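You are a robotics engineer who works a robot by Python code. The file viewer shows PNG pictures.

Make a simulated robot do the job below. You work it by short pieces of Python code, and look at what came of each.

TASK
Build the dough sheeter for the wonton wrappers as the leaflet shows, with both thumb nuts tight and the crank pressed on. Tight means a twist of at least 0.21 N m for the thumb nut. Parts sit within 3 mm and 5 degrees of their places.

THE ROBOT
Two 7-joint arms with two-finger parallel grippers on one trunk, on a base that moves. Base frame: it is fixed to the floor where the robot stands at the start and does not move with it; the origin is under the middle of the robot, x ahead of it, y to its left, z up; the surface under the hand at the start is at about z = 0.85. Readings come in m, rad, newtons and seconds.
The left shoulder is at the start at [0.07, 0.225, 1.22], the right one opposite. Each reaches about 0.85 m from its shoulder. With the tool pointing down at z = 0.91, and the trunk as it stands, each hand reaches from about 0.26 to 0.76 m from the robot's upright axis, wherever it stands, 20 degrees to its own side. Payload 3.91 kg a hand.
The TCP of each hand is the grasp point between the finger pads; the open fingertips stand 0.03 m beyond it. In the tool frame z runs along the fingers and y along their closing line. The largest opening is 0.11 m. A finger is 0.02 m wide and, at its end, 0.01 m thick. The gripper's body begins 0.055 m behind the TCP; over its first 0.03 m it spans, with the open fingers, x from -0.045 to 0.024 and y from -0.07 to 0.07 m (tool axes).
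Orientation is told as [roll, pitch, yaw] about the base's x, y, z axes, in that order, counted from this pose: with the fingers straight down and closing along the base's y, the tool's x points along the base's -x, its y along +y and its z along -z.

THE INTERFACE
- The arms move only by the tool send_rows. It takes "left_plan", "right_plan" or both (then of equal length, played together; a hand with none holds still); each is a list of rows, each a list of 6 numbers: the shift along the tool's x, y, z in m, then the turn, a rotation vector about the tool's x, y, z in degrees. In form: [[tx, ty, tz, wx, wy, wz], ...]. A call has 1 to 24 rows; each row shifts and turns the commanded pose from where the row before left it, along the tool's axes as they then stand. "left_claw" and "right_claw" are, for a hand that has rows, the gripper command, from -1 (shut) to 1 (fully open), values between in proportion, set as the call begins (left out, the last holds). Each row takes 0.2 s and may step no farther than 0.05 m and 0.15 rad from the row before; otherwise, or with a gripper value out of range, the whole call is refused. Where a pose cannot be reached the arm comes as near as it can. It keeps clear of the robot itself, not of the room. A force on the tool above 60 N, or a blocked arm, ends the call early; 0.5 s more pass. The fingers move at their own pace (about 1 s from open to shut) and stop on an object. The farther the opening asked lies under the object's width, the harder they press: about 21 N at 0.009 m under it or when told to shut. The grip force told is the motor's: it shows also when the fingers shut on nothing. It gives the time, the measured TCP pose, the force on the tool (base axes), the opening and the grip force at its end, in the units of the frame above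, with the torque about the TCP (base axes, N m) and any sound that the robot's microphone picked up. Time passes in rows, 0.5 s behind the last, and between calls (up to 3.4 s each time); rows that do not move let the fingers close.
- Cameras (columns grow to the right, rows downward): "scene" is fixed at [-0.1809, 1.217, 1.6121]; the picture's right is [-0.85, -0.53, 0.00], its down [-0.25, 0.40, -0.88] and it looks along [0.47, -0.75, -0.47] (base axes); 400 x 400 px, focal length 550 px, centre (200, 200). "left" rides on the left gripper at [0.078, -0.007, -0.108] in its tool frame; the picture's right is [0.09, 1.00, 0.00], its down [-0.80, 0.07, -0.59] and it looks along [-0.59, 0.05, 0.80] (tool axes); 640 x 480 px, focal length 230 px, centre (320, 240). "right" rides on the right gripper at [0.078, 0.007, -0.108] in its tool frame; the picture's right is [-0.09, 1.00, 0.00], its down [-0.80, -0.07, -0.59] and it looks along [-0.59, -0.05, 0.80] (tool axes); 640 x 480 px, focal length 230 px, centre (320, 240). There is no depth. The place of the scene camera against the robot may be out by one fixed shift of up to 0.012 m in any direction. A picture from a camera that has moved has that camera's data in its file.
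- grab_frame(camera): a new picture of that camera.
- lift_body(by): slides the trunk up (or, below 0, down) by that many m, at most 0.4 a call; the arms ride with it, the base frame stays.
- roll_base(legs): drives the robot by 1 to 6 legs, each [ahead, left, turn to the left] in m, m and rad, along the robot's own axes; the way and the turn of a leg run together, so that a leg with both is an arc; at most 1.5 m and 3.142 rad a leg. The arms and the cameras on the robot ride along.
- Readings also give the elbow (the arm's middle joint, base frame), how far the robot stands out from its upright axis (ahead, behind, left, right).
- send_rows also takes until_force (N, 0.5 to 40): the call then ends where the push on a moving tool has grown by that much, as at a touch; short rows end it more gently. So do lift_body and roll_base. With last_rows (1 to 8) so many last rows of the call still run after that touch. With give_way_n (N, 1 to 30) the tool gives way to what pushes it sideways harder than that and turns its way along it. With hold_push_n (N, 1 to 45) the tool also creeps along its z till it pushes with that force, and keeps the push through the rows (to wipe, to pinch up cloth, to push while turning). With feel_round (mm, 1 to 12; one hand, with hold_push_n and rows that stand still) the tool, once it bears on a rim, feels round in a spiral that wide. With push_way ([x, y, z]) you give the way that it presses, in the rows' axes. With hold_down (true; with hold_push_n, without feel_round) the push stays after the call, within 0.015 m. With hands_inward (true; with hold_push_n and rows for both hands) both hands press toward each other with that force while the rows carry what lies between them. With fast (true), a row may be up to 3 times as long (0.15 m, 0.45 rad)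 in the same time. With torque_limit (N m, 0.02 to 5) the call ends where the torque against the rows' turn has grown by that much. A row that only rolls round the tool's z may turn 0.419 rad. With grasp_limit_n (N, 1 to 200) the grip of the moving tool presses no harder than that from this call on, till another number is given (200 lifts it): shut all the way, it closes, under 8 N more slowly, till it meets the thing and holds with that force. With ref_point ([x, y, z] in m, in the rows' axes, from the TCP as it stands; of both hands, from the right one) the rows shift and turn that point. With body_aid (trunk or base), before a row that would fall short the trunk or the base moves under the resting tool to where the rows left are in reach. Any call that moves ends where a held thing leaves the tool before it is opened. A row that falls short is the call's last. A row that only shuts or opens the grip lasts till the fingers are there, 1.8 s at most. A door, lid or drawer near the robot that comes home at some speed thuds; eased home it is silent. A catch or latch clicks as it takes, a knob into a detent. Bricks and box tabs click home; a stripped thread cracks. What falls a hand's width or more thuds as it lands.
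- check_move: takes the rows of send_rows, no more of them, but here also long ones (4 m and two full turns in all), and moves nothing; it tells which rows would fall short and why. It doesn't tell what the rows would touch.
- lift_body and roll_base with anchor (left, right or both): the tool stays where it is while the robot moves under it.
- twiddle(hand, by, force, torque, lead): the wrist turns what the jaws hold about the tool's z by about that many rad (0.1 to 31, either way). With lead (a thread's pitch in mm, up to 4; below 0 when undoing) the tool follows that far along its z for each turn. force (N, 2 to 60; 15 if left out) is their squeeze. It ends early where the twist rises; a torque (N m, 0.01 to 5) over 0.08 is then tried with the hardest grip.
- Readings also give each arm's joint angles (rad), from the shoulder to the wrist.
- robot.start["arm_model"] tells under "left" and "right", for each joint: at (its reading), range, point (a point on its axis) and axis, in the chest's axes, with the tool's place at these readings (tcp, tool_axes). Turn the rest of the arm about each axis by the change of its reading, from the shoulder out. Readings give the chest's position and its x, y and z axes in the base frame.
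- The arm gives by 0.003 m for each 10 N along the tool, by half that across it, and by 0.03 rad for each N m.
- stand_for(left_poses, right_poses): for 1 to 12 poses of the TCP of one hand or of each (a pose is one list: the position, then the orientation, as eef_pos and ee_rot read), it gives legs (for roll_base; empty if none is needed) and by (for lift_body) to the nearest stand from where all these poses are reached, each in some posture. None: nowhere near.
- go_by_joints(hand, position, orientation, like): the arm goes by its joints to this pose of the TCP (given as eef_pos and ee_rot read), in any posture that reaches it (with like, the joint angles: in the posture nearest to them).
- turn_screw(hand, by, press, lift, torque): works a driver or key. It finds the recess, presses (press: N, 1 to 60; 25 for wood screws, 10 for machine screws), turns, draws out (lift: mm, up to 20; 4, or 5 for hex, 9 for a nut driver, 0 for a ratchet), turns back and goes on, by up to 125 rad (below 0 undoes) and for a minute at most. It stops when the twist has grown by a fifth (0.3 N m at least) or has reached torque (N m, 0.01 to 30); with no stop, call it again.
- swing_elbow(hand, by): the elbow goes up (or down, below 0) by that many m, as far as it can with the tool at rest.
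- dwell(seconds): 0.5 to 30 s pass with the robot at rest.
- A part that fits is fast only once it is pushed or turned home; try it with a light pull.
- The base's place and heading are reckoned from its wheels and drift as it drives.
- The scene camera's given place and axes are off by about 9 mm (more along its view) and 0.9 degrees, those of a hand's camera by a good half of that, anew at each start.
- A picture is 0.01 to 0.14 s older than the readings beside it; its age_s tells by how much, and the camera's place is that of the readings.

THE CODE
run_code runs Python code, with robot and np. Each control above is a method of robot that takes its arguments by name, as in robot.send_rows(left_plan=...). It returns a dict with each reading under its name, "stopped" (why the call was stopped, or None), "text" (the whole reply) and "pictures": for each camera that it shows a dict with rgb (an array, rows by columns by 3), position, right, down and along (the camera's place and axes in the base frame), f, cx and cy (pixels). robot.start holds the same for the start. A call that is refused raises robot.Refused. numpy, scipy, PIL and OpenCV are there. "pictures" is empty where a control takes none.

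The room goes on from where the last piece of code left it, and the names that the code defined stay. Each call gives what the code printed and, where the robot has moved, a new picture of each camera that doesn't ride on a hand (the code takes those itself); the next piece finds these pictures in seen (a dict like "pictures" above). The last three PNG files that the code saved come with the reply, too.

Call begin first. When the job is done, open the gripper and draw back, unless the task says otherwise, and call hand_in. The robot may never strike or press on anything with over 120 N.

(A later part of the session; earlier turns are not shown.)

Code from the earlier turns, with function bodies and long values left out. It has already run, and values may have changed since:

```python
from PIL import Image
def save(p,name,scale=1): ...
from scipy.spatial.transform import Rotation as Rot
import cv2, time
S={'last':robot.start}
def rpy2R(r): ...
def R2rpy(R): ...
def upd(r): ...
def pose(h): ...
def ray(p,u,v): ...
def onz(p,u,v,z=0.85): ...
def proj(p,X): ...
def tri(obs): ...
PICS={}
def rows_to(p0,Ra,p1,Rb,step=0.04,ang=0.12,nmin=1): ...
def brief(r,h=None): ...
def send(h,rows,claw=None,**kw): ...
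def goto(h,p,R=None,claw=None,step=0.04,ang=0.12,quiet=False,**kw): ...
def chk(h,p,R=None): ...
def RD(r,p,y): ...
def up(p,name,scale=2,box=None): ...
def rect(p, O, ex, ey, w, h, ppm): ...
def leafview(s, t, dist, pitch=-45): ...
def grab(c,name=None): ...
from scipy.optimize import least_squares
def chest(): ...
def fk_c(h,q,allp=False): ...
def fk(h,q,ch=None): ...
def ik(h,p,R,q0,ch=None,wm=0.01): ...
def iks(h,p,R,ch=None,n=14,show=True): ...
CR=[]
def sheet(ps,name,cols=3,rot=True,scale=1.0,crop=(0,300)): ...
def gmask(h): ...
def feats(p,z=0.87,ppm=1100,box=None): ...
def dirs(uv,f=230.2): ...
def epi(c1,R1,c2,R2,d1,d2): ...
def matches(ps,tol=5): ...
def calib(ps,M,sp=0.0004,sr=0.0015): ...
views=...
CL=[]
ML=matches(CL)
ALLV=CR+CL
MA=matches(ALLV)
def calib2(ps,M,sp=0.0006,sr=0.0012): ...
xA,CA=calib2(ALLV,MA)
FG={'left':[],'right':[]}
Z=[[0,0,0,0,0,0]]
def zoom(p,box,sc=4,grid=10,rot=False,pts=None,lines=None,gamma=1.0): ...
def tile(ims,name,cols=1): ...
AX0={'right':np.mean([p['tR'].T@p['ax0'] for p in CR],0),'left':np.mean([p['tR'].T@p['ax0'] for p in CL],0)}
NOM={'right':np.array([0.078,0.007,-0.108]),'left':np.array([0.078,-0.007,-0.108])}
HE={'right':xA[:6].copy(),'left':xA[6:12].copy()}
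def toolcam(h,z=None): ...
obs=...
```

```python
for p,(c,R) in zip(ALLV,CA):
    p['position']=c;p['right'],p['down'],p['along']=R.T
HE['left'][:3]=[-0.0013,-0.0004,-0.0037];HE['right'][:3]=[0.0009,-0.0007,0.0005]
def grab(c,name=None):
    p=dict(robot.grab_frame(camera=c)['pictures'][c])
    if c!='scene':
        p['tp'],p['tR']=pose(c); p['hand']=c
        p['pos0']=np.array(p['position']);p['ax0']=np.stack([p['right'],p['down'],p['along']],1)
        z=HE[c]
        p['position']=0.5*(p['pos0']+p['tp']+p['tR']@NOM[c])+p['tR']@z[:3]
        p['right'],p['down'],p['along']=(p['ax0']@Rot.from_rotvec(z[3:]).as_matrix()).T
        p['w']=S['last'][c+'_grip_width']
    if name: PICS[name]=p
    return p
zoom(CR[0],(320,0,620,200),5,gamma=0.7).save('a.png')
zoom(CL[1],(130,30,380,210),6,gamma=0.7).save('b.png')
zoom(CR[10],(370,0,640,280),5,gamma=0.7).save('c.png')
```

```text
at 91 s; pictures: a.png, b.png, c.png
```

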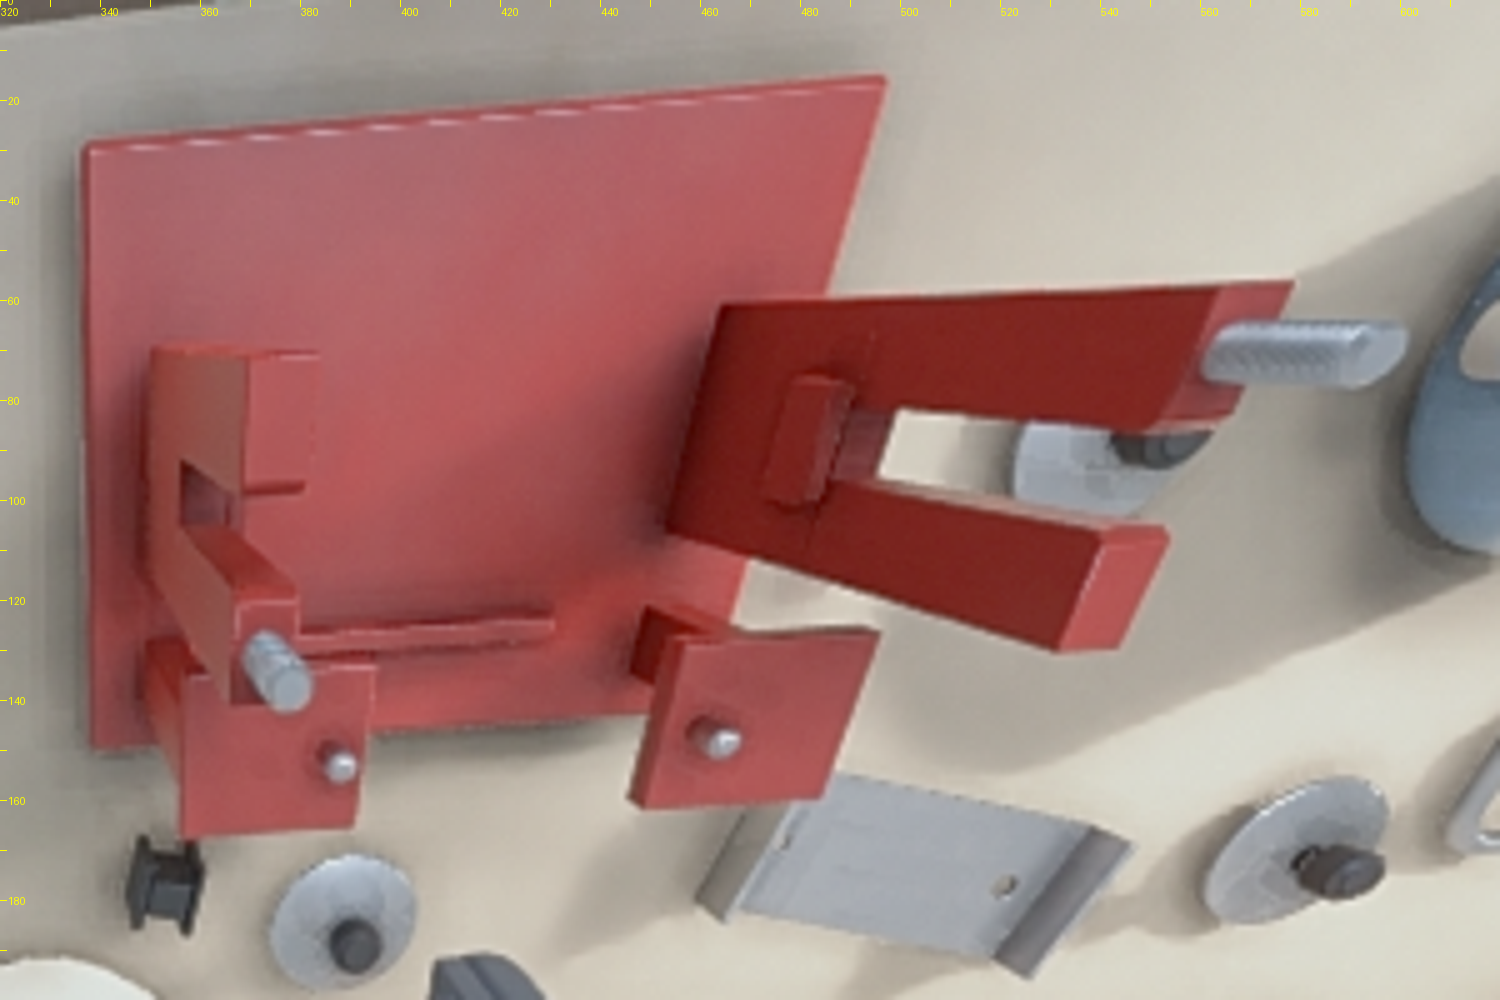

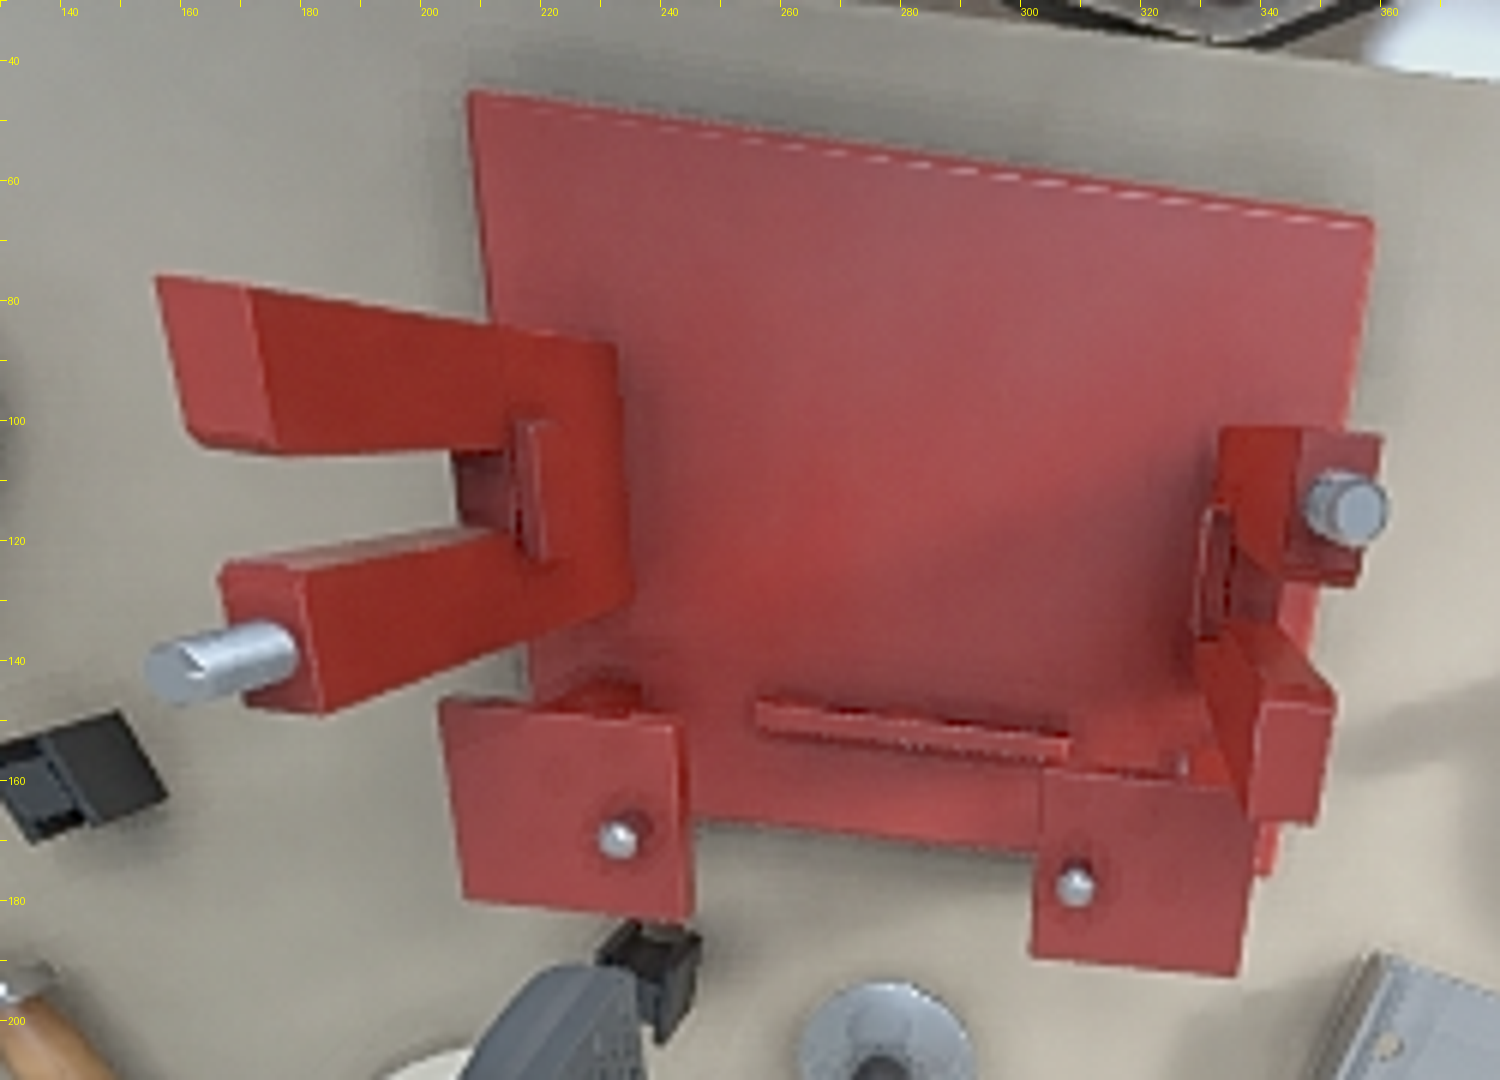

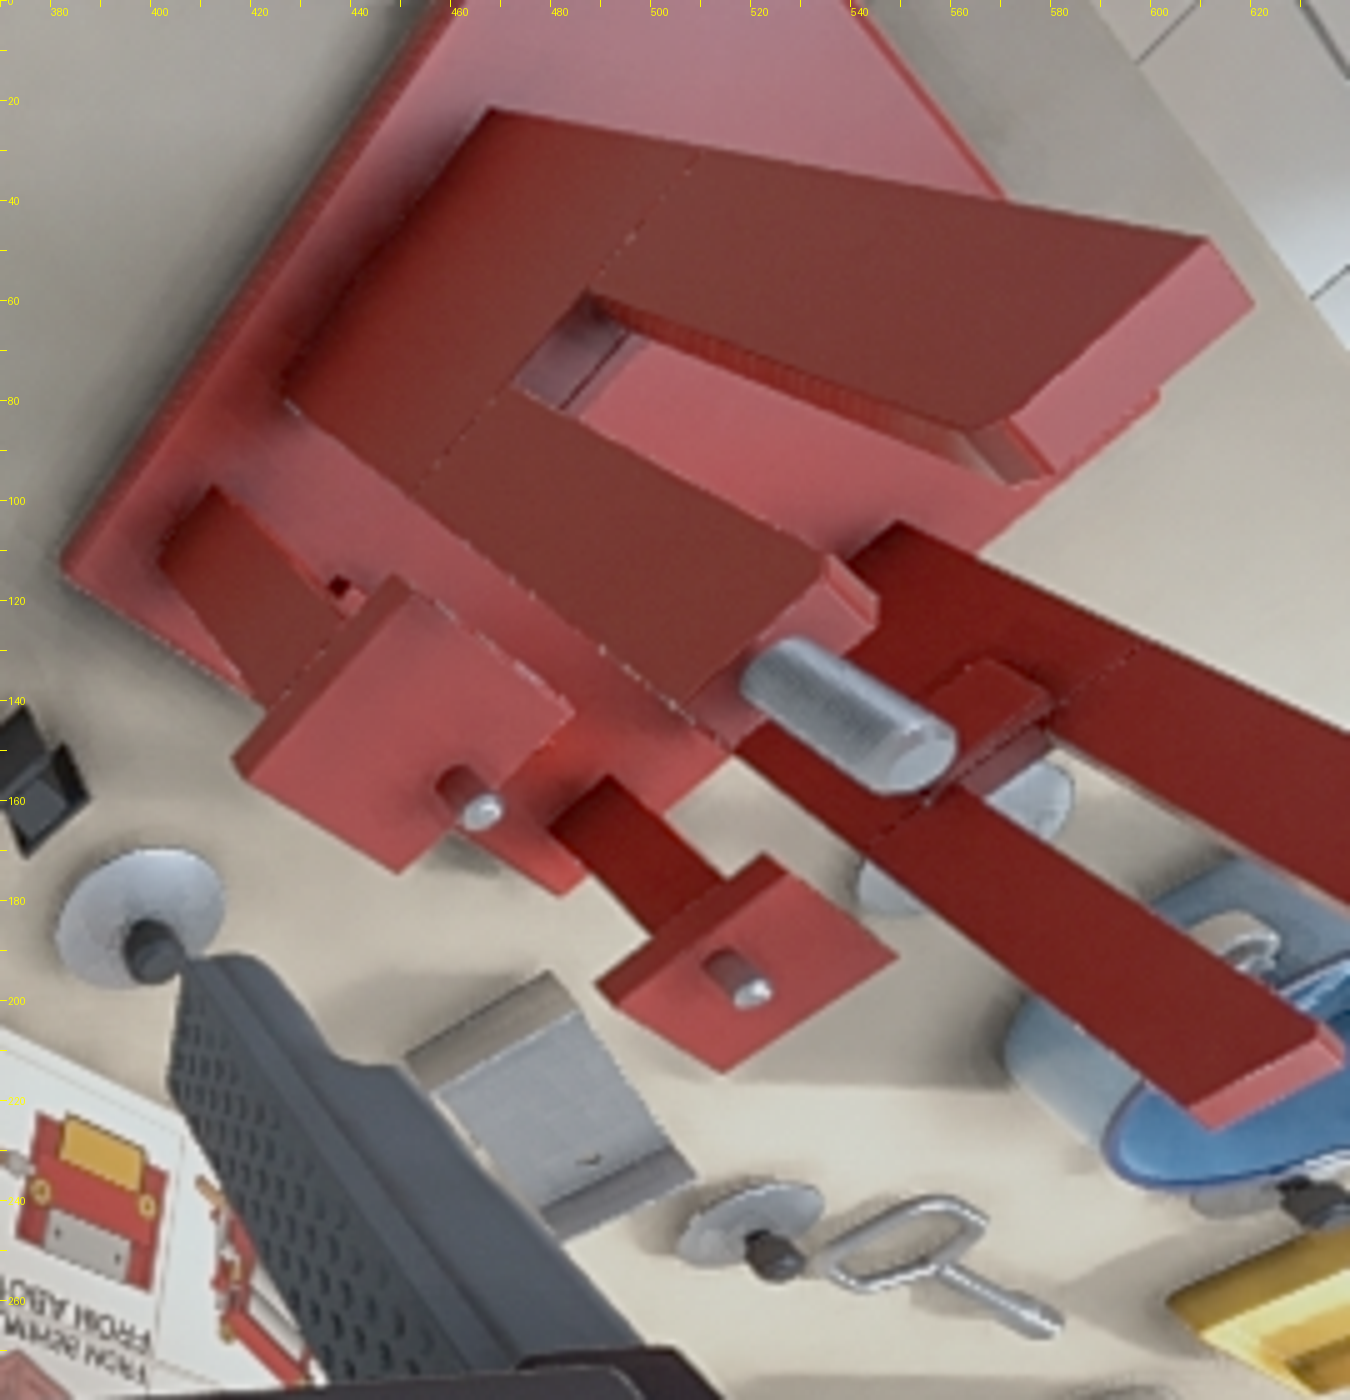

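```python
def zz(p,box,sc): return lambda x,y:(p,box[0]+x/sc,box[1]+y/sc)
a=zz(CR[0],(320,0),5);b=zz(CL[1],(130,30),6);c=zz(CR[10],(370,0),5)
PT={'baseFR':[a(90,153),b(472,98)],'baseFL':[a(885,83),b(1374,230)],'baseBR':[a(92,750),c(67,580)],'baseBL':[b(1270,875),c(562,895)],
'RF_of':[a(248,358),b(156,276),c(1205,238)],'RF_if':[a(320,354),b(247,288),c(1255,303)],'RB_ib':[b(324,715),c(735,752)],'RB_ob':[a(230,703),b(246,706),c(690,712)],
'LB_ib':[a(1056,653),b(1248,818),c(1195,1110)],'LB_ob':[a(1117,648),b(1316,825),c(1212,1130)],'LF_if':[a(1218,287),b(1303,430)],'LF_of':[a(1294,281),b(1384,434)],
'Rstud':[a(286,684),b(175,675),c(915,758)],'Lstud':[a(1375,354),b(1362,512)],'Rpin':[a(340,765),b(618,840),c(483,810)],'Lpin':[a(722,742),b(1076,886),c(752,990)],
'Rslot_f':[a(181,458),b(452,452),c(590,287)],'Rslot_b':[a(184,522),b(459,524),c(512,385)],'Rpad_ob':[a(183,840),b(465,898),c(247,780)],'Rpad_ib':[a(355,828),b(688,918),c(398,874)],
'Lpad_ib':[a(645,808),b(1033,957),c(615,1005)],'Lpad_ob':[a(822,797),b(1238,975),c(722,1072)],'stopL':[a(552,620),b(1070,740)],'Rchamf_o':[b(186,425),c(1005,415)],'Rchamf_low':[b(205,447),c(962,430)]}
W={}
for k,v in PT.items():
    W[k],e_=tri(v);print(k,W[k],e_)
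ctr=np.mean([W[k] for k in ['RF_of','RF_if','RB_ib','RB_ob','LB_ib','LB_ob','LF_if','LF_of']],0)
dv=W['baseFL']-W['baseFR']+W['baseBL']-W['baseBR'];th=np.arctan2(-dv[0],dv[1]);print(ctr,np.degrees(th))
def Rz(t): return Rot.from_euler('z',t).as_matrix()
for k in W: print(k,np.round(1e3*Rz(th).T@(W[k]-[ctr[0],ctr[1],0]),1))
```

```text
baseFR [ 0.4349 -0.1035  0.8658] [[0.0, -0.2], [0.0, 0.3]]
baseFL [0.4131 0.0918 0.8632] [[-0.1, 0.3], [0.0, -0.2]]
baseBR [ 0.5801 -0.0892  0.8689] [[0.1, 0.2], [0.1, -0.3]]
baseBL [0.5583 0.1076 0.8641] [[0.0, -0.1], [-0.1, 0.1]]
RF_of [ 0.4734 -0.0835  1.0256] [[0.1, 0.3], [-0.4, -0.8], [-1.0, 0.8]]
RF_if [ 0.4722 -0.0721  1.0257] [[-0.0, -0.0], [-0.3, -0.8], [-1.4, 1.3]]
RB_ib [ 0.5251 -0.0657  1.0268] [[-0.0, -0.1], [-0.1, 0.1]]
RB_ob [ 0.526  -0.0772  1.027 ] [[0.7, 0.3], [-0.6, -0.5], [-0.7, -0.3]]
LB_ib [0.5096 0.0735 1.027 ] [[1.0, -0.3], [-0.4, -0.4], [-1.1, 0.2]]
LB_ob [0.5087 0.0846 1.0261] [[0.5, 0.0], [-0.2, -0.2], [-0.4, -0.0]]
LF_if [0.4573 0.068  1.0249] [[-0.2, 0.4], [0.1, -0.3]]
LF_of [0.4557 0.0791 1.0252] [[0.1, -0.2], [-0.1, 0.2]]
Rstud [ 0.517  -0.0732  1.0507] [[0.6, 0.4], [-0.7, -0.8], [-1.1, 0.1]]
Lstud [0.465  0.0748 1.0504] [[-0.1, 0.1], [0.0, -0.1]]
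Rpin [ 0.5515 -0.0381  0.9732] [[0.3, 0.2], [-0.2, -0.5], [-0.4, 0.1]]
Lpin [0.5416 0.0513 0.973 ] [[0.2, -0.0], [-0.1, -0.1], [-0.3, 0.1]]
Rslot_f [ 0.4936 -0.081   0.94  ] [[0.2, 0.1], [-0.6, -1.6], [-1.6, 2.0]]
Rslot_b [ 0.5067 -0.079   0.9406] [[-0.3, 0.5], [0.1, -0.4], [0.2, 0.2]]
Rpad_ob [ 0.5749 -0.0717  0.9615] [[-0.0, -0.4], [-0.0, 0.1], [-0.2, 0.4]]
Rpad_ib [ 0.5703 -0.0269  0.9597] [[0.1, -0.4], [-0.1, 0.3], [-0.1, 0.0]]
Lpad_ib [0.5618 0.0458 0.9609] [[0.0, 0.1], [-0.0, -0.4], [-0.2, 0.2]]
Lpad_ob [0.557  0.0902 0.9601] [[-0.1, 0.0], [0.0, -0.0], [0.1, 0.0]]
stopL [0.5339 0.0461 0.8724] [[0.0, -0.1], [-0.0, 0.1]]
Rchamf_o [ 0.4904 -0.0817  1.0257] [[-0.1, -0.3], [-0.5, 0.5]]
Rchamf_low [ 0.4928 -0.0812  1.0227] [[-0.2, -0.6], [-0.8, 0.8]]
[0.491  0.0008 1.026 ] 6.352632902992725
baseFR [-67.3 -97.5 865.8]
baseFL [-67.4  99.1 863.2]
baseBR [ 78.6 -99.4 868.9]
baseBL [ 78.7  98.6 864.1]
RF_of [ -26.8  -81.9 1025.6]
RF_if [ -26.8  -70.4 1025.7]
RB_ib [  26.5  -69.9 1026.8]
RB_ob [  26.2  -81.5 1027. ]
LB_ib [  26.5   70.1 1027. ]
LB_ob [  26.8   81.4 1026.1]
LF_if [ -26.1   70.5 1024.9]
LF_of [ -26.5   81.7 1025.2]
Rstud [  17.6  -76.4 1050.7]
Lstud [ -17.7   76.4 1050.4]
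Rpin [ 55.9 -45.3 973.2]
Lpin [ 55.9  44.6 973. ]
Rslot_f [ -6.5 -81.6 940. ]
Rslot_b [  6.7 -81.1 940.6]
Rpad_ob [ 75.4 -81.4 961.5]
Rpad_ib [ 75.7 -36.3 959.7]
Lpad_ib [ 75.4  36.9 960.9]
Lpad_ob [ 75.5  81.5 960.1]
stopL [ 47.7  40.3 872.4]
Rchamf_o [  -9.8  -81.9 1025.7]
Rchamf_low [  -7.3  -81.7 1022.7]
at 91 s; pictures: none, as the robot has not moved
```

```python
FR=dict(x=0.491,y=0.0008,th=np.radians(6.35),dz=0.0)
def F2W(v,F=None):
    F=F or FR; return np.asarray(v,float)@Rz(F['th']).T+[F['x'],F['y'],F['dz']]
def W2F(v,F=None):
    F=F or FR; return (np.asarray(v,float)-[F['x'],F['y'],F['dz']])@Rz(F['th'])
def settle(): return upd(robot.send_rows(right_plan=[[0,0,0,0,0,0]]))
def look(h,p,a,name=None):
    r=goto(h,p,RD(*a)); upd(robot.dwell(seconds=0.5)); return grab(h,name)
goto('right',[0.62,-0.26,1.10],RD(0,0,5))
pa=look('right',[0.63,-0.24,0.96],(0,0,5),'blk1')
pb=look('right',[0.68,-0.24,0.96],(0,0,80),'blk2')
def zat(p,X,r=50,sc=7,**kw):
    u,v=proj(p,X);u=int(np.clip(u,r,640-r));v=int(np.clip(v,r,480-r));box=(u-r,v-r,u+r,v+r);print('box',box,'sc',sc);return zoom(p,box,sc,**kw)
tile([zat(q,[0.6,-0.208,0.865],gamma=0.5) for q in (pa,pb)],'a.png',2)
tile([zoom(q,(100,0,540,280),3,grid=20) for q in (pa,pb)],'b.png',1)
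```

```text
right pos [ 0.6218 -0.2592  1.1009] rpy [-0.2 -0.1  4.8] F [0.5, 0.2, -0.1] T [0.0, 0.01, -0.03] w 0.1098 gf 0.0
right pos [ 0.6299 -0.2406  0.9604] rpy [0.3 0.3 5.5] F [-0.4, 0.6, -0.4] T [0.02, -0.03, 0.01] w 0.1098 gf 0.0
right pos [ 0.6792 -0.2367  0.9598] rpy [-0.1  0.1 79.9] F [0.6, -0.1, 0.1] T [0.0, 0.01, -0.01] w 0.1098 gf 0.2
box (309, 89, 409, 189) sc 7
box (362, 132, 462, 232) sc 7
at 101 s; pictures: scene, a.png, b.png
```

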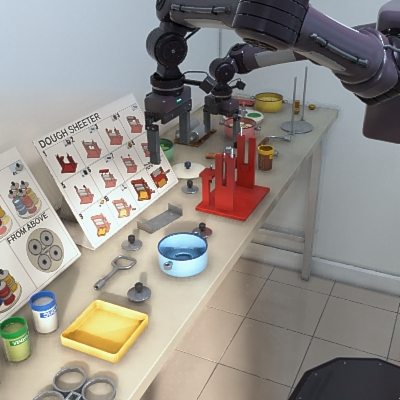

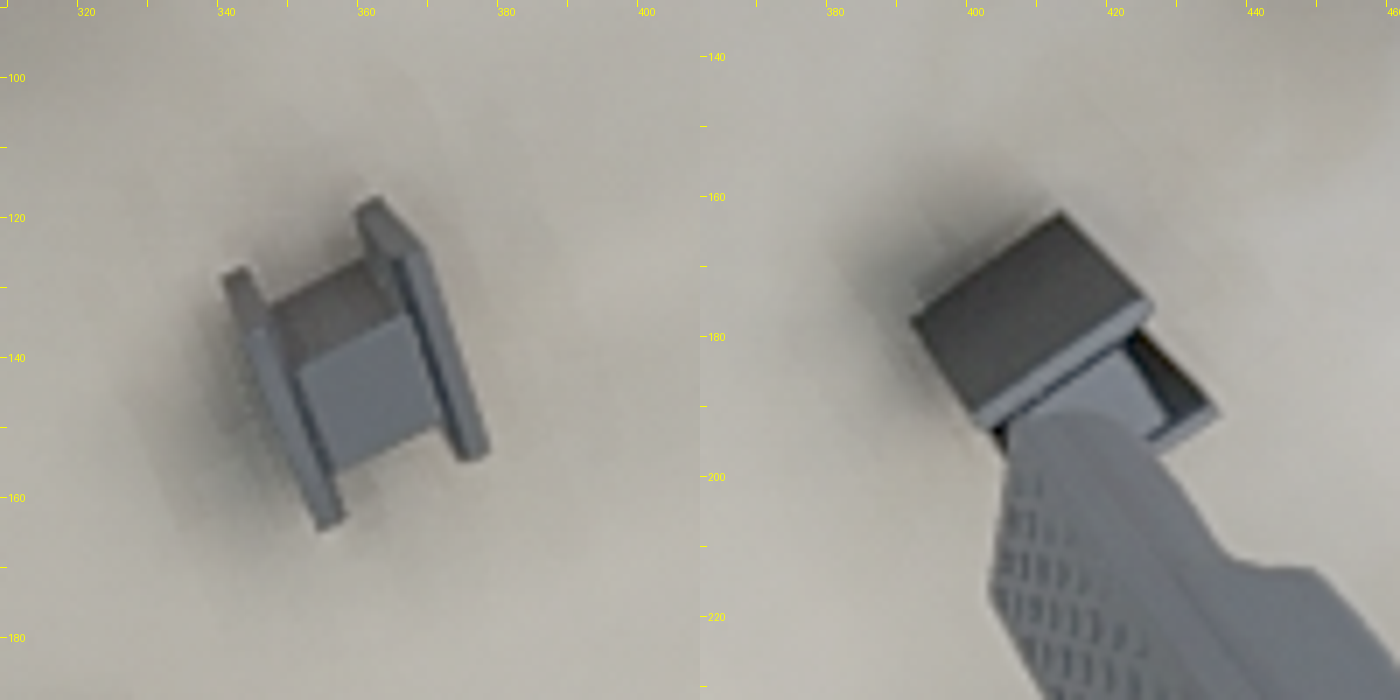

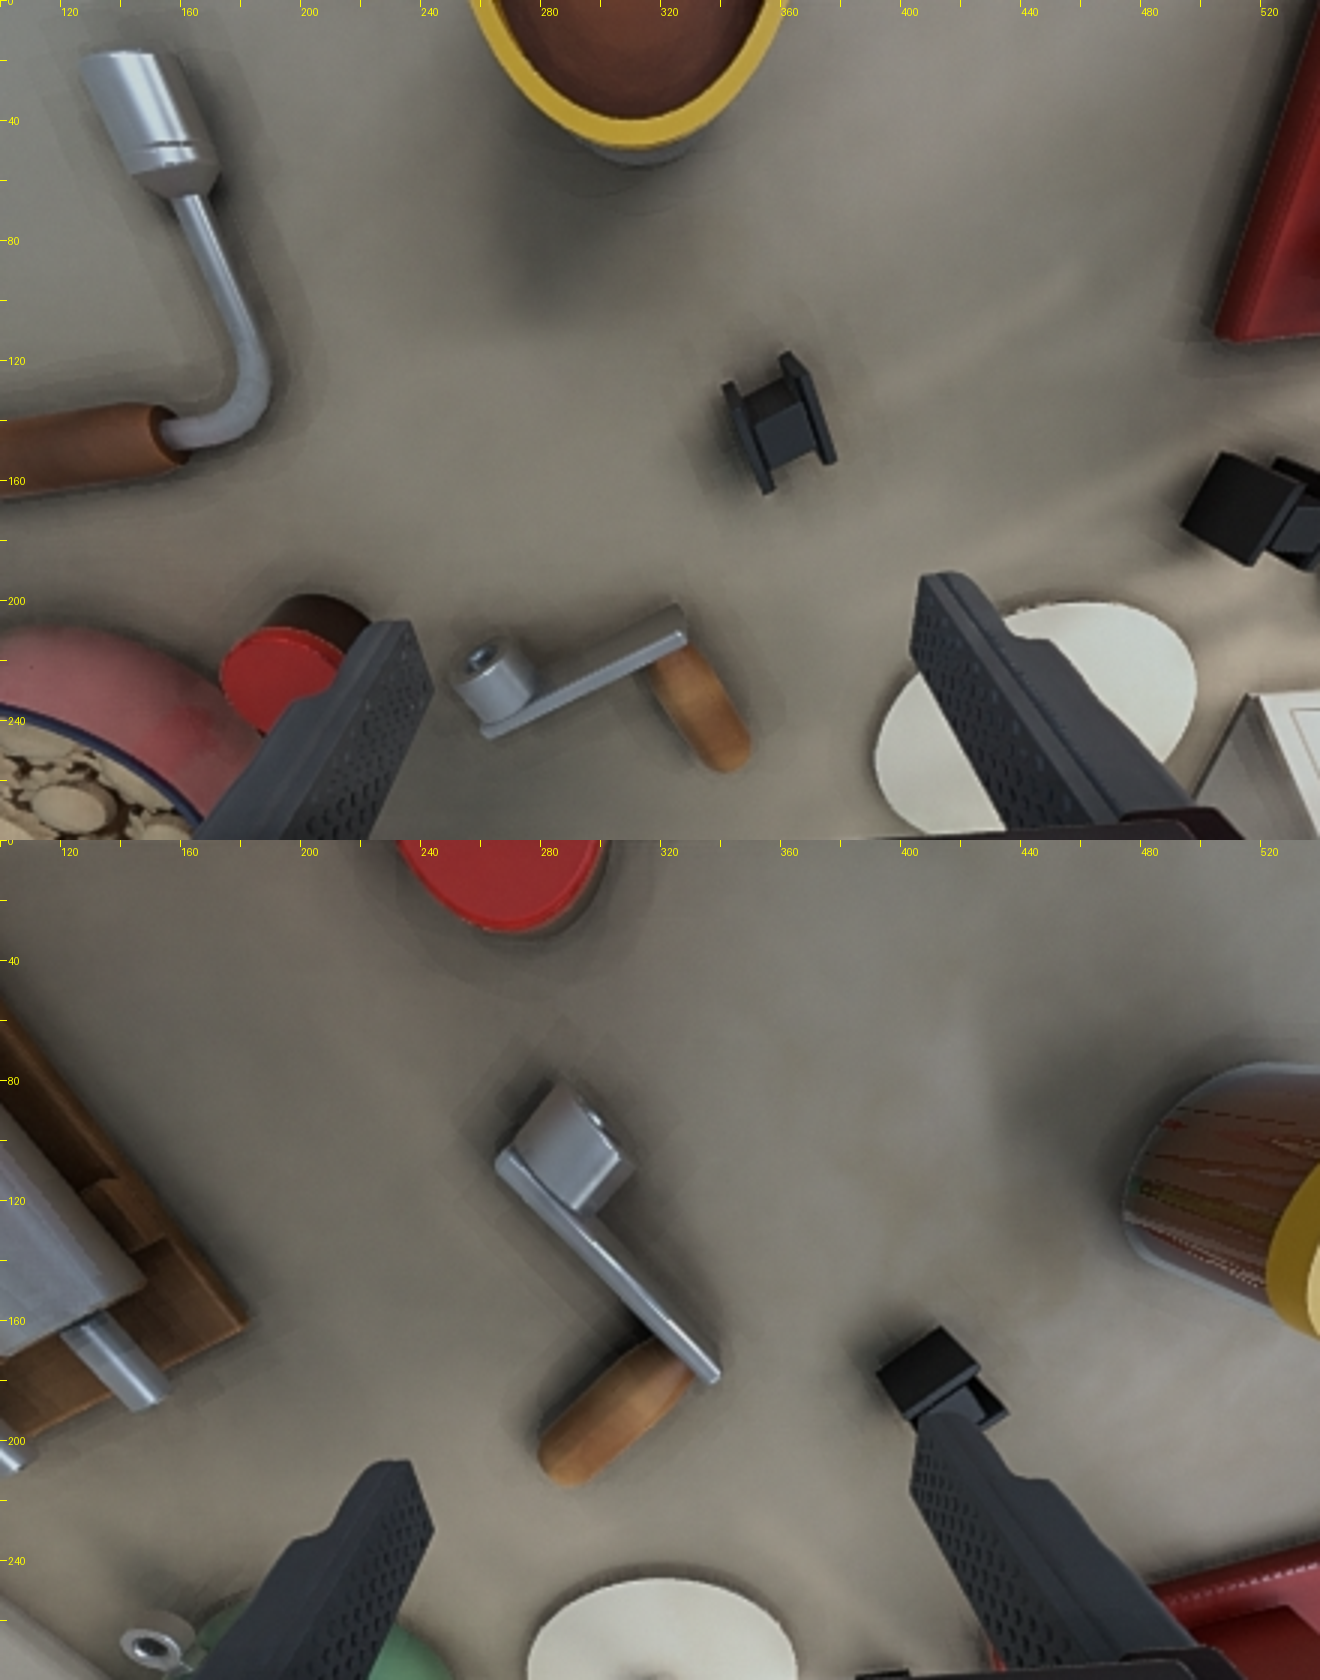

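```python
a=zz(pa,(309,89),7);b=zz(pb,(362-100,132),7)
for k,v in dict(bot=[a(222,277),b(1060,210)],topn=[a(250,332),b(1143,295)],topf=[a(320,533),b(975,412)],top2=[a(425,248),b(1222,413)],core=[a(300,370),b(1122,347)]).items():
    W['blk_'+k],e_=tri(v);print(k,W['blk_'+k],e_)
print(np.linalg.norm(W['blk_topn']-W['blk_topf']),np.linalg.norm(W['blk_topn']-W['blk_top2']))
a=zz(pa,(100,0),3);b=zz(pb,(100,-280),3)
for k,v in dict(armH=[a(484,736),b(497,1160)],armE=[a(686,637),b(716,1380)],tip=[a(730,765),b(556,1472)],hole=[a(480,658),b(594,1116)]).items():
    W['cr_'+k],e_=tri(v);print(k,W['cr_'+k],e_)
pc=look('right',[0.76,-0.36,1.03],(0,-15,10),'rol1')
up(pc,'a.png',3,(100,0,540,280))
```

```text
bot [ 0.5943 -0.2224  0.8527] [[0.6, 0.5], [0.4, -0.8]]
topn [ 0.594  -0.2218  0.882 ] [[0.6, 0.5], [0.3, -0.7]]
topf [ 0.6149 -0.2128  0.8844] [[0.2, 0.2], [0.1, -0.3]]
top2 [ 0.5853 -0.2044  0.8837] [[0.4, 0.4], [0.2, -0.5]]
core [ 0.5972 -0.2165  0.884 ] [[0.3, 0.3], [0.2, -0.4]]
0.022853503276980627 0.019535321901652428
armH [ 0.7033 -0.3024  0.8765] [[0.7, 0.5], [0.3, -1.4]]
armE [ 0.6649 -0.2321  0.8733] [[0.3, 0.3], [0.2, -0.5]]
tip [ 0.7223 -0.214   0.8702] [[0.3, 0.3], [0.1, -0.5]]
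hole [ 0.6795 -0.3035  0.8621] [[0.3, 0.2], [0.2, -0.6]]
right pos [ 0.7542 -0.3543  1.0248] rpy [ -0.8 -14.   15.4] F [0.7, -0.1, 0.3] T [0.01, -0.01, 0.04] w 0.1098 gf 0.1
  >> right hand out of reach, approached as far as the arm can: row 11 (row 11: the arm is stretched; short by 0.013 m and 0.087 rad)
at 105 s; pictures: scene, a.png
```

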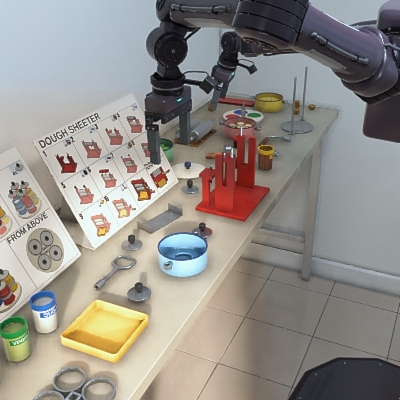

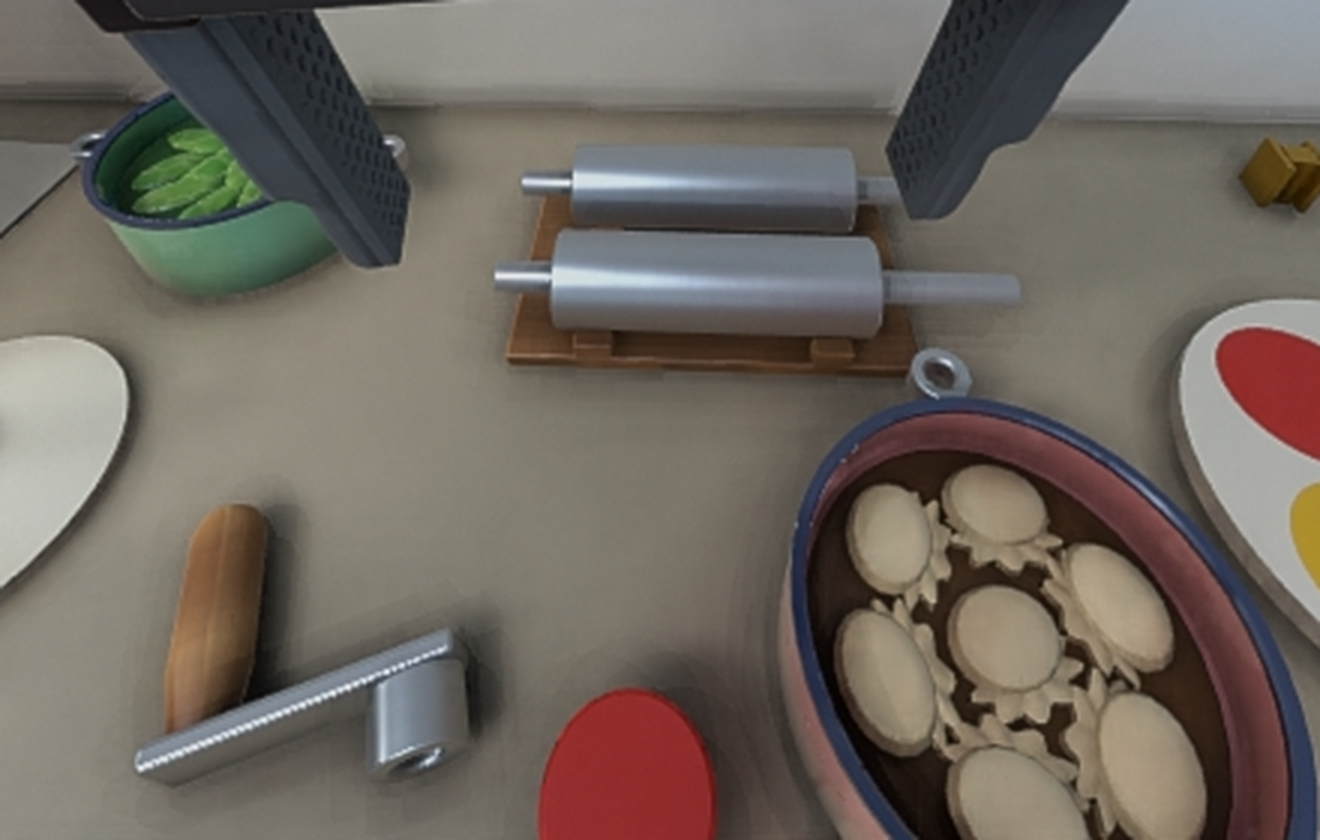

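```python
goto('right',[0.60,-0.32,1.12],RD(0,0,10))
from scipy.ndimage import map_coordinates, gaussian_filter
def box_edges(b):
    x0,x1,y0,y1,z0,z1=b;E=[]
    for y in(y0,y1):
        for z in(z0,z1):E.append(((x0,y,z),(x1,y,z)))
    for x in(x0,x1):
        for z in(z0,z1):E.append(((x,y0,z),(x,y1,z)))
    for x in(x0,x1):
        for y in(y0,y1):E.append(((x,y,z0),(x,y,z1)))
    return E
GP=dict(bx0=-0.0673,bx1=0.0787,by=0.099,zt=0.853,zb=0.864,px=0.0265,yi=0.070,yo=0.082,zp=1.026,sw=0.007,zs=0.940,qx0=0.036,qx1=0.0755,qy=0.0365,qz=0.960,qz0=0.954)
def frame_model(g):
    B=[(g['bx0'],g['bx1'],-g['by'],g['by'],g['zt'],g['zb'])];E=box_edges(B[0])
    for s in(-1,1):
        ys=sorted([s*g['yi'],s*g['yo']])
        B+=[(-g['px'],g['px'],*ys,g['zb'],g['zs']),(-g['px'],-g['sw'],*ys,g['zs'],g['zp']-0.001),(g['sw'],g['px'],*ys,g['zs'],g['zp']-0.001)]
        for y in ys:
            for t in(-1,1):
                E+=[((t*g['px'],y,g['zb']),(t*g['px'],y,g['zp'])),((t*g['sw'],y,g['zs']),(t*g['sw'],y,g['zp']-0.005)),((t*g['px'],y,g['zp']),(t*0.011,y,g['zp']))]
            E+=[((-g['px'],y,g['zb']),(g['px'],y,g['zb'])),((-g['sw'],y,g['zs']),(g['sw'],y,g['zs']))]
        for t in(-1,1):E+=[((t*g['px'],ys[0],g['zp']),(t*g['px'],ys[1],g['zp']))]
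        q=(g['qx0'],g['qx1'],*sorted([s*g['qy'],s*g['yo']]),g['qz0'],g['qz']);B.append(q);E+=box_edges(q)
        B.append((0.047,0.065,*ys,g['zb'],g['qz0']))
        B.append((-s*0.0177-0.005,-s*0.0177+0.005,s*0.076-0.005,s*0.076+0.005,g['zp'],1.0505))
    return np.array(B),np.array(E)
def visible(c,X,B,eps=0.0004):
    d=c-X;d=np.where(np.abs(d)<1e-9,1e-9,d);ok=np.ones(len(X),bool)
    for b in B:
        lo=(b[0::2]+eps-X)/d;hi=(b[1::2]-eps-X)/d
        t0=np.minimum(lo,hi).max(1);t1=np.maximum(lo,hi).min(1)
        ok&=~((t1>np.maximum(t0,0))&(t0<1))
    return ok
def fmask(p):
    m=np.full((480,640),255,np.uint8);tc=toolcam(p['hand']);w=p.get('w',0.11)
    for s in(-1,1):
        X=[[x,s*(w/2+y),z] for x in(-0.012,0.012) for y,z in[(-0.001,0.032),(0.012,0.032),(0.018,0.0),(0.022,-0.055),(-0.001,-0.055)]]
        cv2.fillConvexPoly(m,cv2.convexHull(proj(tc,X).astype(np.int32)),0)
    m[268:]=0
    return m
def samples(E,ds=0.003):
    idx=[];t=[]
    for k,(a,b) in enumerate(E):
        n=max(2,int(np.linalg.norm(b-a)/ds));tt=np.linspace(0.1,0.9,n);idx+=[k]*n;t+=list(tt)
    return np.array(idx),np.array(t)[:,None]
def find_edges(p,X,X2,N,mask=None,thr=5):
    if 'sm' not in p: p['sm']=gaussian_filter(255*(np.asarray(p['rgb']).astype(np.float32)/255)**0.7,(0.6,0.6,0))
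    u=proj(p,X);t=proj(p,X2)-u;t/=np.linalg.norm(t,axis=1)[:,None]+1e-12;n=np.c_[-t[:,1],t[:,0]]
    ok=(u[:,0]>4)&(u[:,0]<636)&(u[:,1]>4)&(u[:,1]<476)&((X-p['position'])@p['along']>0.02)
    m=fmask(p) if mask is None else mask
    ui=np.clip(u.astype(int),0,[639,479]);ok&=m[ui[:,1],ui[:,0]]>0
    s=np.arange(-N-1,N+1.01,0.25);pr=0
    for k in(-1,0,1):
        q=u[:,None]+s[None,:,None]*n[:,None]+k*t[:,None]-0.5
        pr=pr+np.stack([map_coordinates(p['sm'][...,c],[q[...,1],q[...,0]],order=1,mode='nearest') for c in range(3)],-1)/3
    g=np.linalg.norm(pr[:,4:]-pr[:,:-4],axis=2);ss=s[2:-2]
    gw=g*np.exp(-0.5*(ss/(N*1.0))**2);k=np.clip(gw.argmax(1),3,len(ss)-4);r=np.arange(len(k))
    win=np.stack([g[r,k+j] for j in range(-3,4)],1);wv=np.maximum(win-0.6*win.max(1,keepdims=True),0)
    off=ss[k]+0.25*(wv*np.arange(-3,4)).sum(1)/(wv.sum(1)+1e-9)
    ok&=(g[r,k]>thr)&(np.abs(off)<N)
    return ok,u+off[:,None]*n,n,np.minimum(g[r,k]/25,1)
def fit_edges(ps,model,x0,Ns=(6,3,2,1.5),prior=None,ds=0.003,extra=None,masks=None,verbose=True):
    # model(x)-> (R,t,B,E)
    x=np.array(x0,float);idx,tt=samples(model(x)[3],ds)
    def pts(x):
        R,t,B,E=model(x);Xl=E[idx,0]*(1-tt)+E[idx,1]*tt;return Xl,Xl@R.T+t,(Xl+0.01*(E[idx,1]-E[idx,0]))@R.T+t,R,t,B
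    for N in Ns:
        Xl,X,X2,R,t,B=pts(x);ob=[]
        if extra is not None: B=np.vstack([B,extra])
        for k,p in enumerate(ps):
            ok,u,n,w=find_edges(p,X,X2,N,None if masks is None else masks[k]);ok&=visible(R.T@(p['position']-t),Xl,B);ob.append((p,ok,u[ok],n[ok],w[ok]))
        def f(x):
            X=pts(x)[1];r=np.concatenate([((proj(p,X[ok])-u)*n).sum(1)*w for p,ok,u,n,w in ob])
            return r if prior is None else np.r_[r,(x-x0)/prior*0.3]
        s=least_squares(f,x,loss='cauchy',f_scale=max(0.4,N/5),x_scale=0.001);x=s.x
    if verbose: print('fit n',len(s.fun),'med px %.2f'%np.median(np.abs(s.fun)))
    return x
def vis_lines(p,R,t,B,E):
    idx,tt=samples(E,0.001);Xl=E[idx,0]*(1-tt)+E[idx,1]*tt;ok=visible(R.T@(p['position']-t),Xl,B);u=proj(p,Xl@R.T+t)
    return [u[i:i+2] for i in range(0,len(u)-1,2) if ok[i] and ok[i+1] and idx[i]==idx[i+1]]
keys=list(GP)
def m_all(x): return (Rz(x[2]),np.array([x[0],x[1],0]),*frame_model(dict(zip(keys,x[3:]))))
x0=np.r_[FR['x'],FR['y'],FR['th'],[GP[k] for k in keys]]
xf=fit_edges(ALLV,m_all,x0,Ns=(3,2,1.5,1.5),prior=np.r_[.01,.01,.05,[.003]*len(keys)])
print(xf[:2],np.degrees(xf[2]),{k:round(v*1e3,1) for k,v in zip(keys,xf[3:])})
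zoom(CR[0],(320,0,620,200),5,gamma=0.7,lines=vis_lines(CR[0],*m_all(xf))).save('a.png')
```

```text
right pos [ 0.6392 -0.3273  1.0951] rpy [ 0.2 -3.8 11.3] F [-0.4, 0.1, -1.0] T [0.03, 0.0, 0.03] w 0.1098 gf 0.0
  >> right hand out of reach, approached as far as the arm can: row 4 (row 4: the arm would meet the robot's body; short by 0.014 m and 0.017 rad)
fit n 18560 med px 0.19
[0.4912 0.0008] 6.31971655412646 {'bx0': np.float64(-69.8), 'bx1': np.float64(79.4), 'by': np.float64(99.8), 'zt': np.float64(856.6), 'zb': np.float64(864.2), 'px': np.float64(26.7), 'yi': np.float64(70.4), 'yo': np.float64(81.7), 'zp': np.float64(1026.0), 'sw': np.float64(7.2), 'zs': np.float64(939.2), 'qx0': np.float64(36.1), 'qx1': np.float64(75.7), 'qy': np.float64(36.2), 'qz': np.float64(960.6), 'qz0': np.float64(952.0)}
at 107 s; pictures: scene, a.png
```

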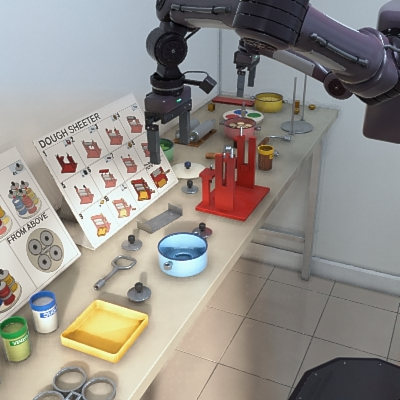

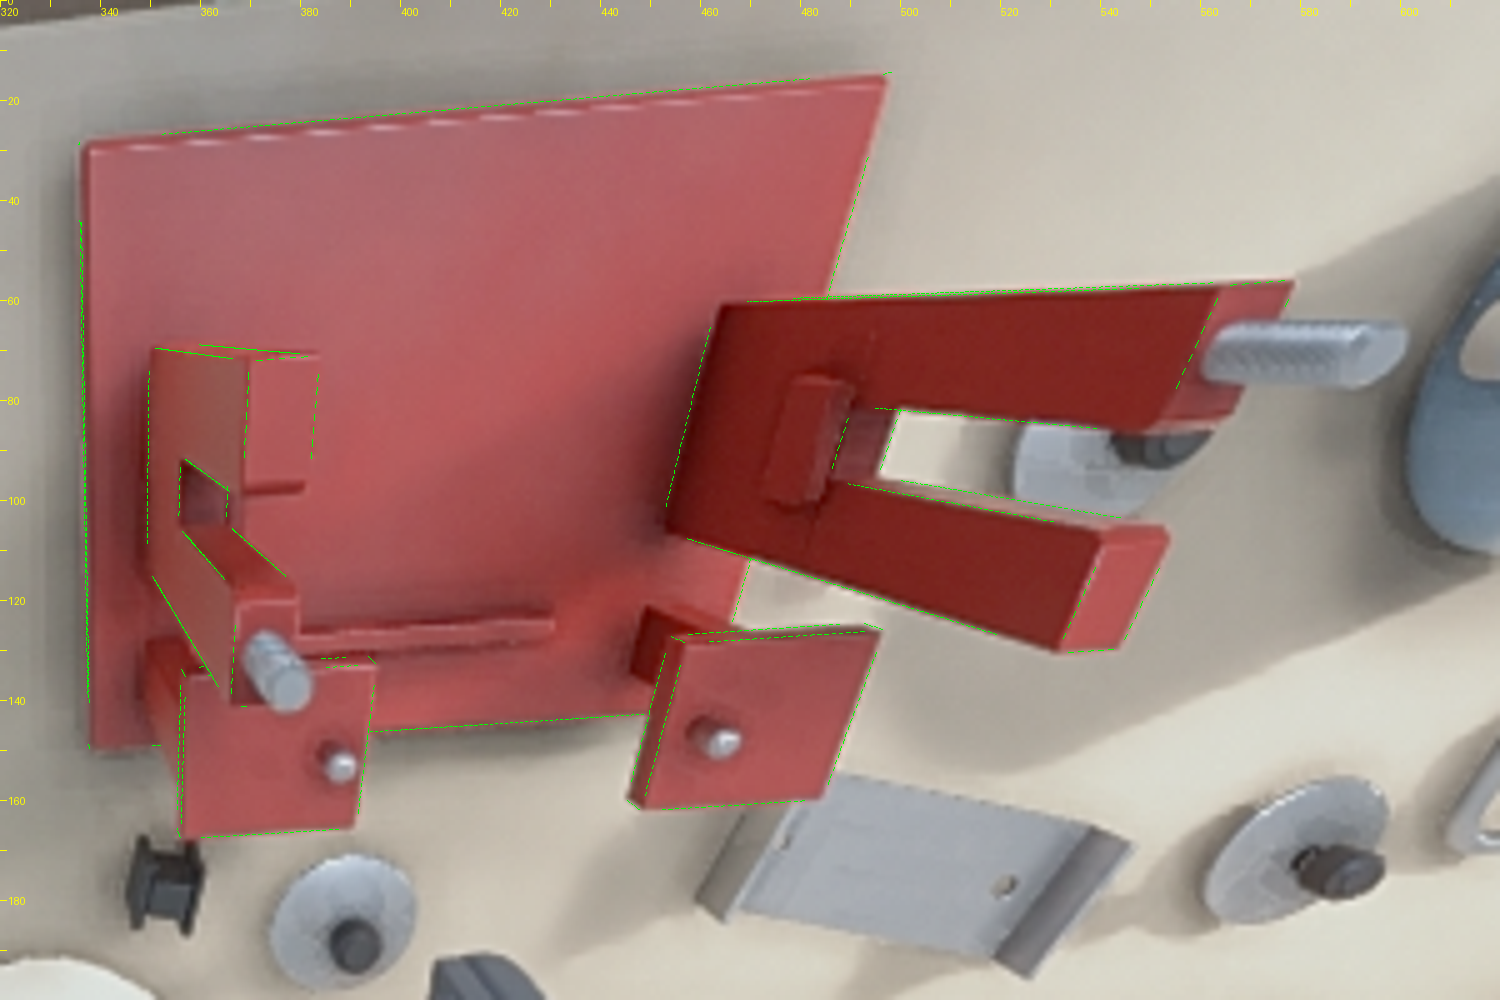

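```python
GP=dict(zip(keys,xf[3:]));FB,FE=frame_model(GP);FR.update(x=xf[0],y=xf[1],th=xf[2])
def st():
    r=S['last']
    for h in['left','right']: print(h,np.array(r[h+'_eef_pos']),np.round(np.degrees(r[h+'_ee_rot']),1),'q',r[h+'_joint angles'],'el',r[h+'_elbow'])
    print('base',r['robot x, y, heading'],'chest',r['chest position'],'out',r['stands out'])
st()
iks('right',[0.6,-0.32,1.12],RD(0,0,10),n=10)
# rollers: two views
pc2=grab('right','rol2')
tile([zoom(pc,(190,140,390,250),6),zat(pc2,[0.87,-0.39,0.88],r=90,sc=6)],'a.png')
```

```text
left [0.4503 0.3635 1.1778] [ 0.  -0.1  4.6] q [2.55, 1.018, -2.499, 1.84, -1.414, 0.424, 2.279] el [0.1765, 0.4725, 1.47]
right [ 0.6392 -0.3273  1.0951] [ 0.2 -3.8 11.3] q [0.86, 0.243, -0.183, 1.122, 0.798, -2.021, -0.983] el [0.3026, -0.2922, 1.1651]
base [0.0015, -0.0026, -0.001] chest [0.005, -0.0007, 1.3392] out [0.684, 0.265, 0.555, 0.4]
box (184, 162, 364, 342) sc 6
at 107 s; pictures: none, as the robot has not moved
```

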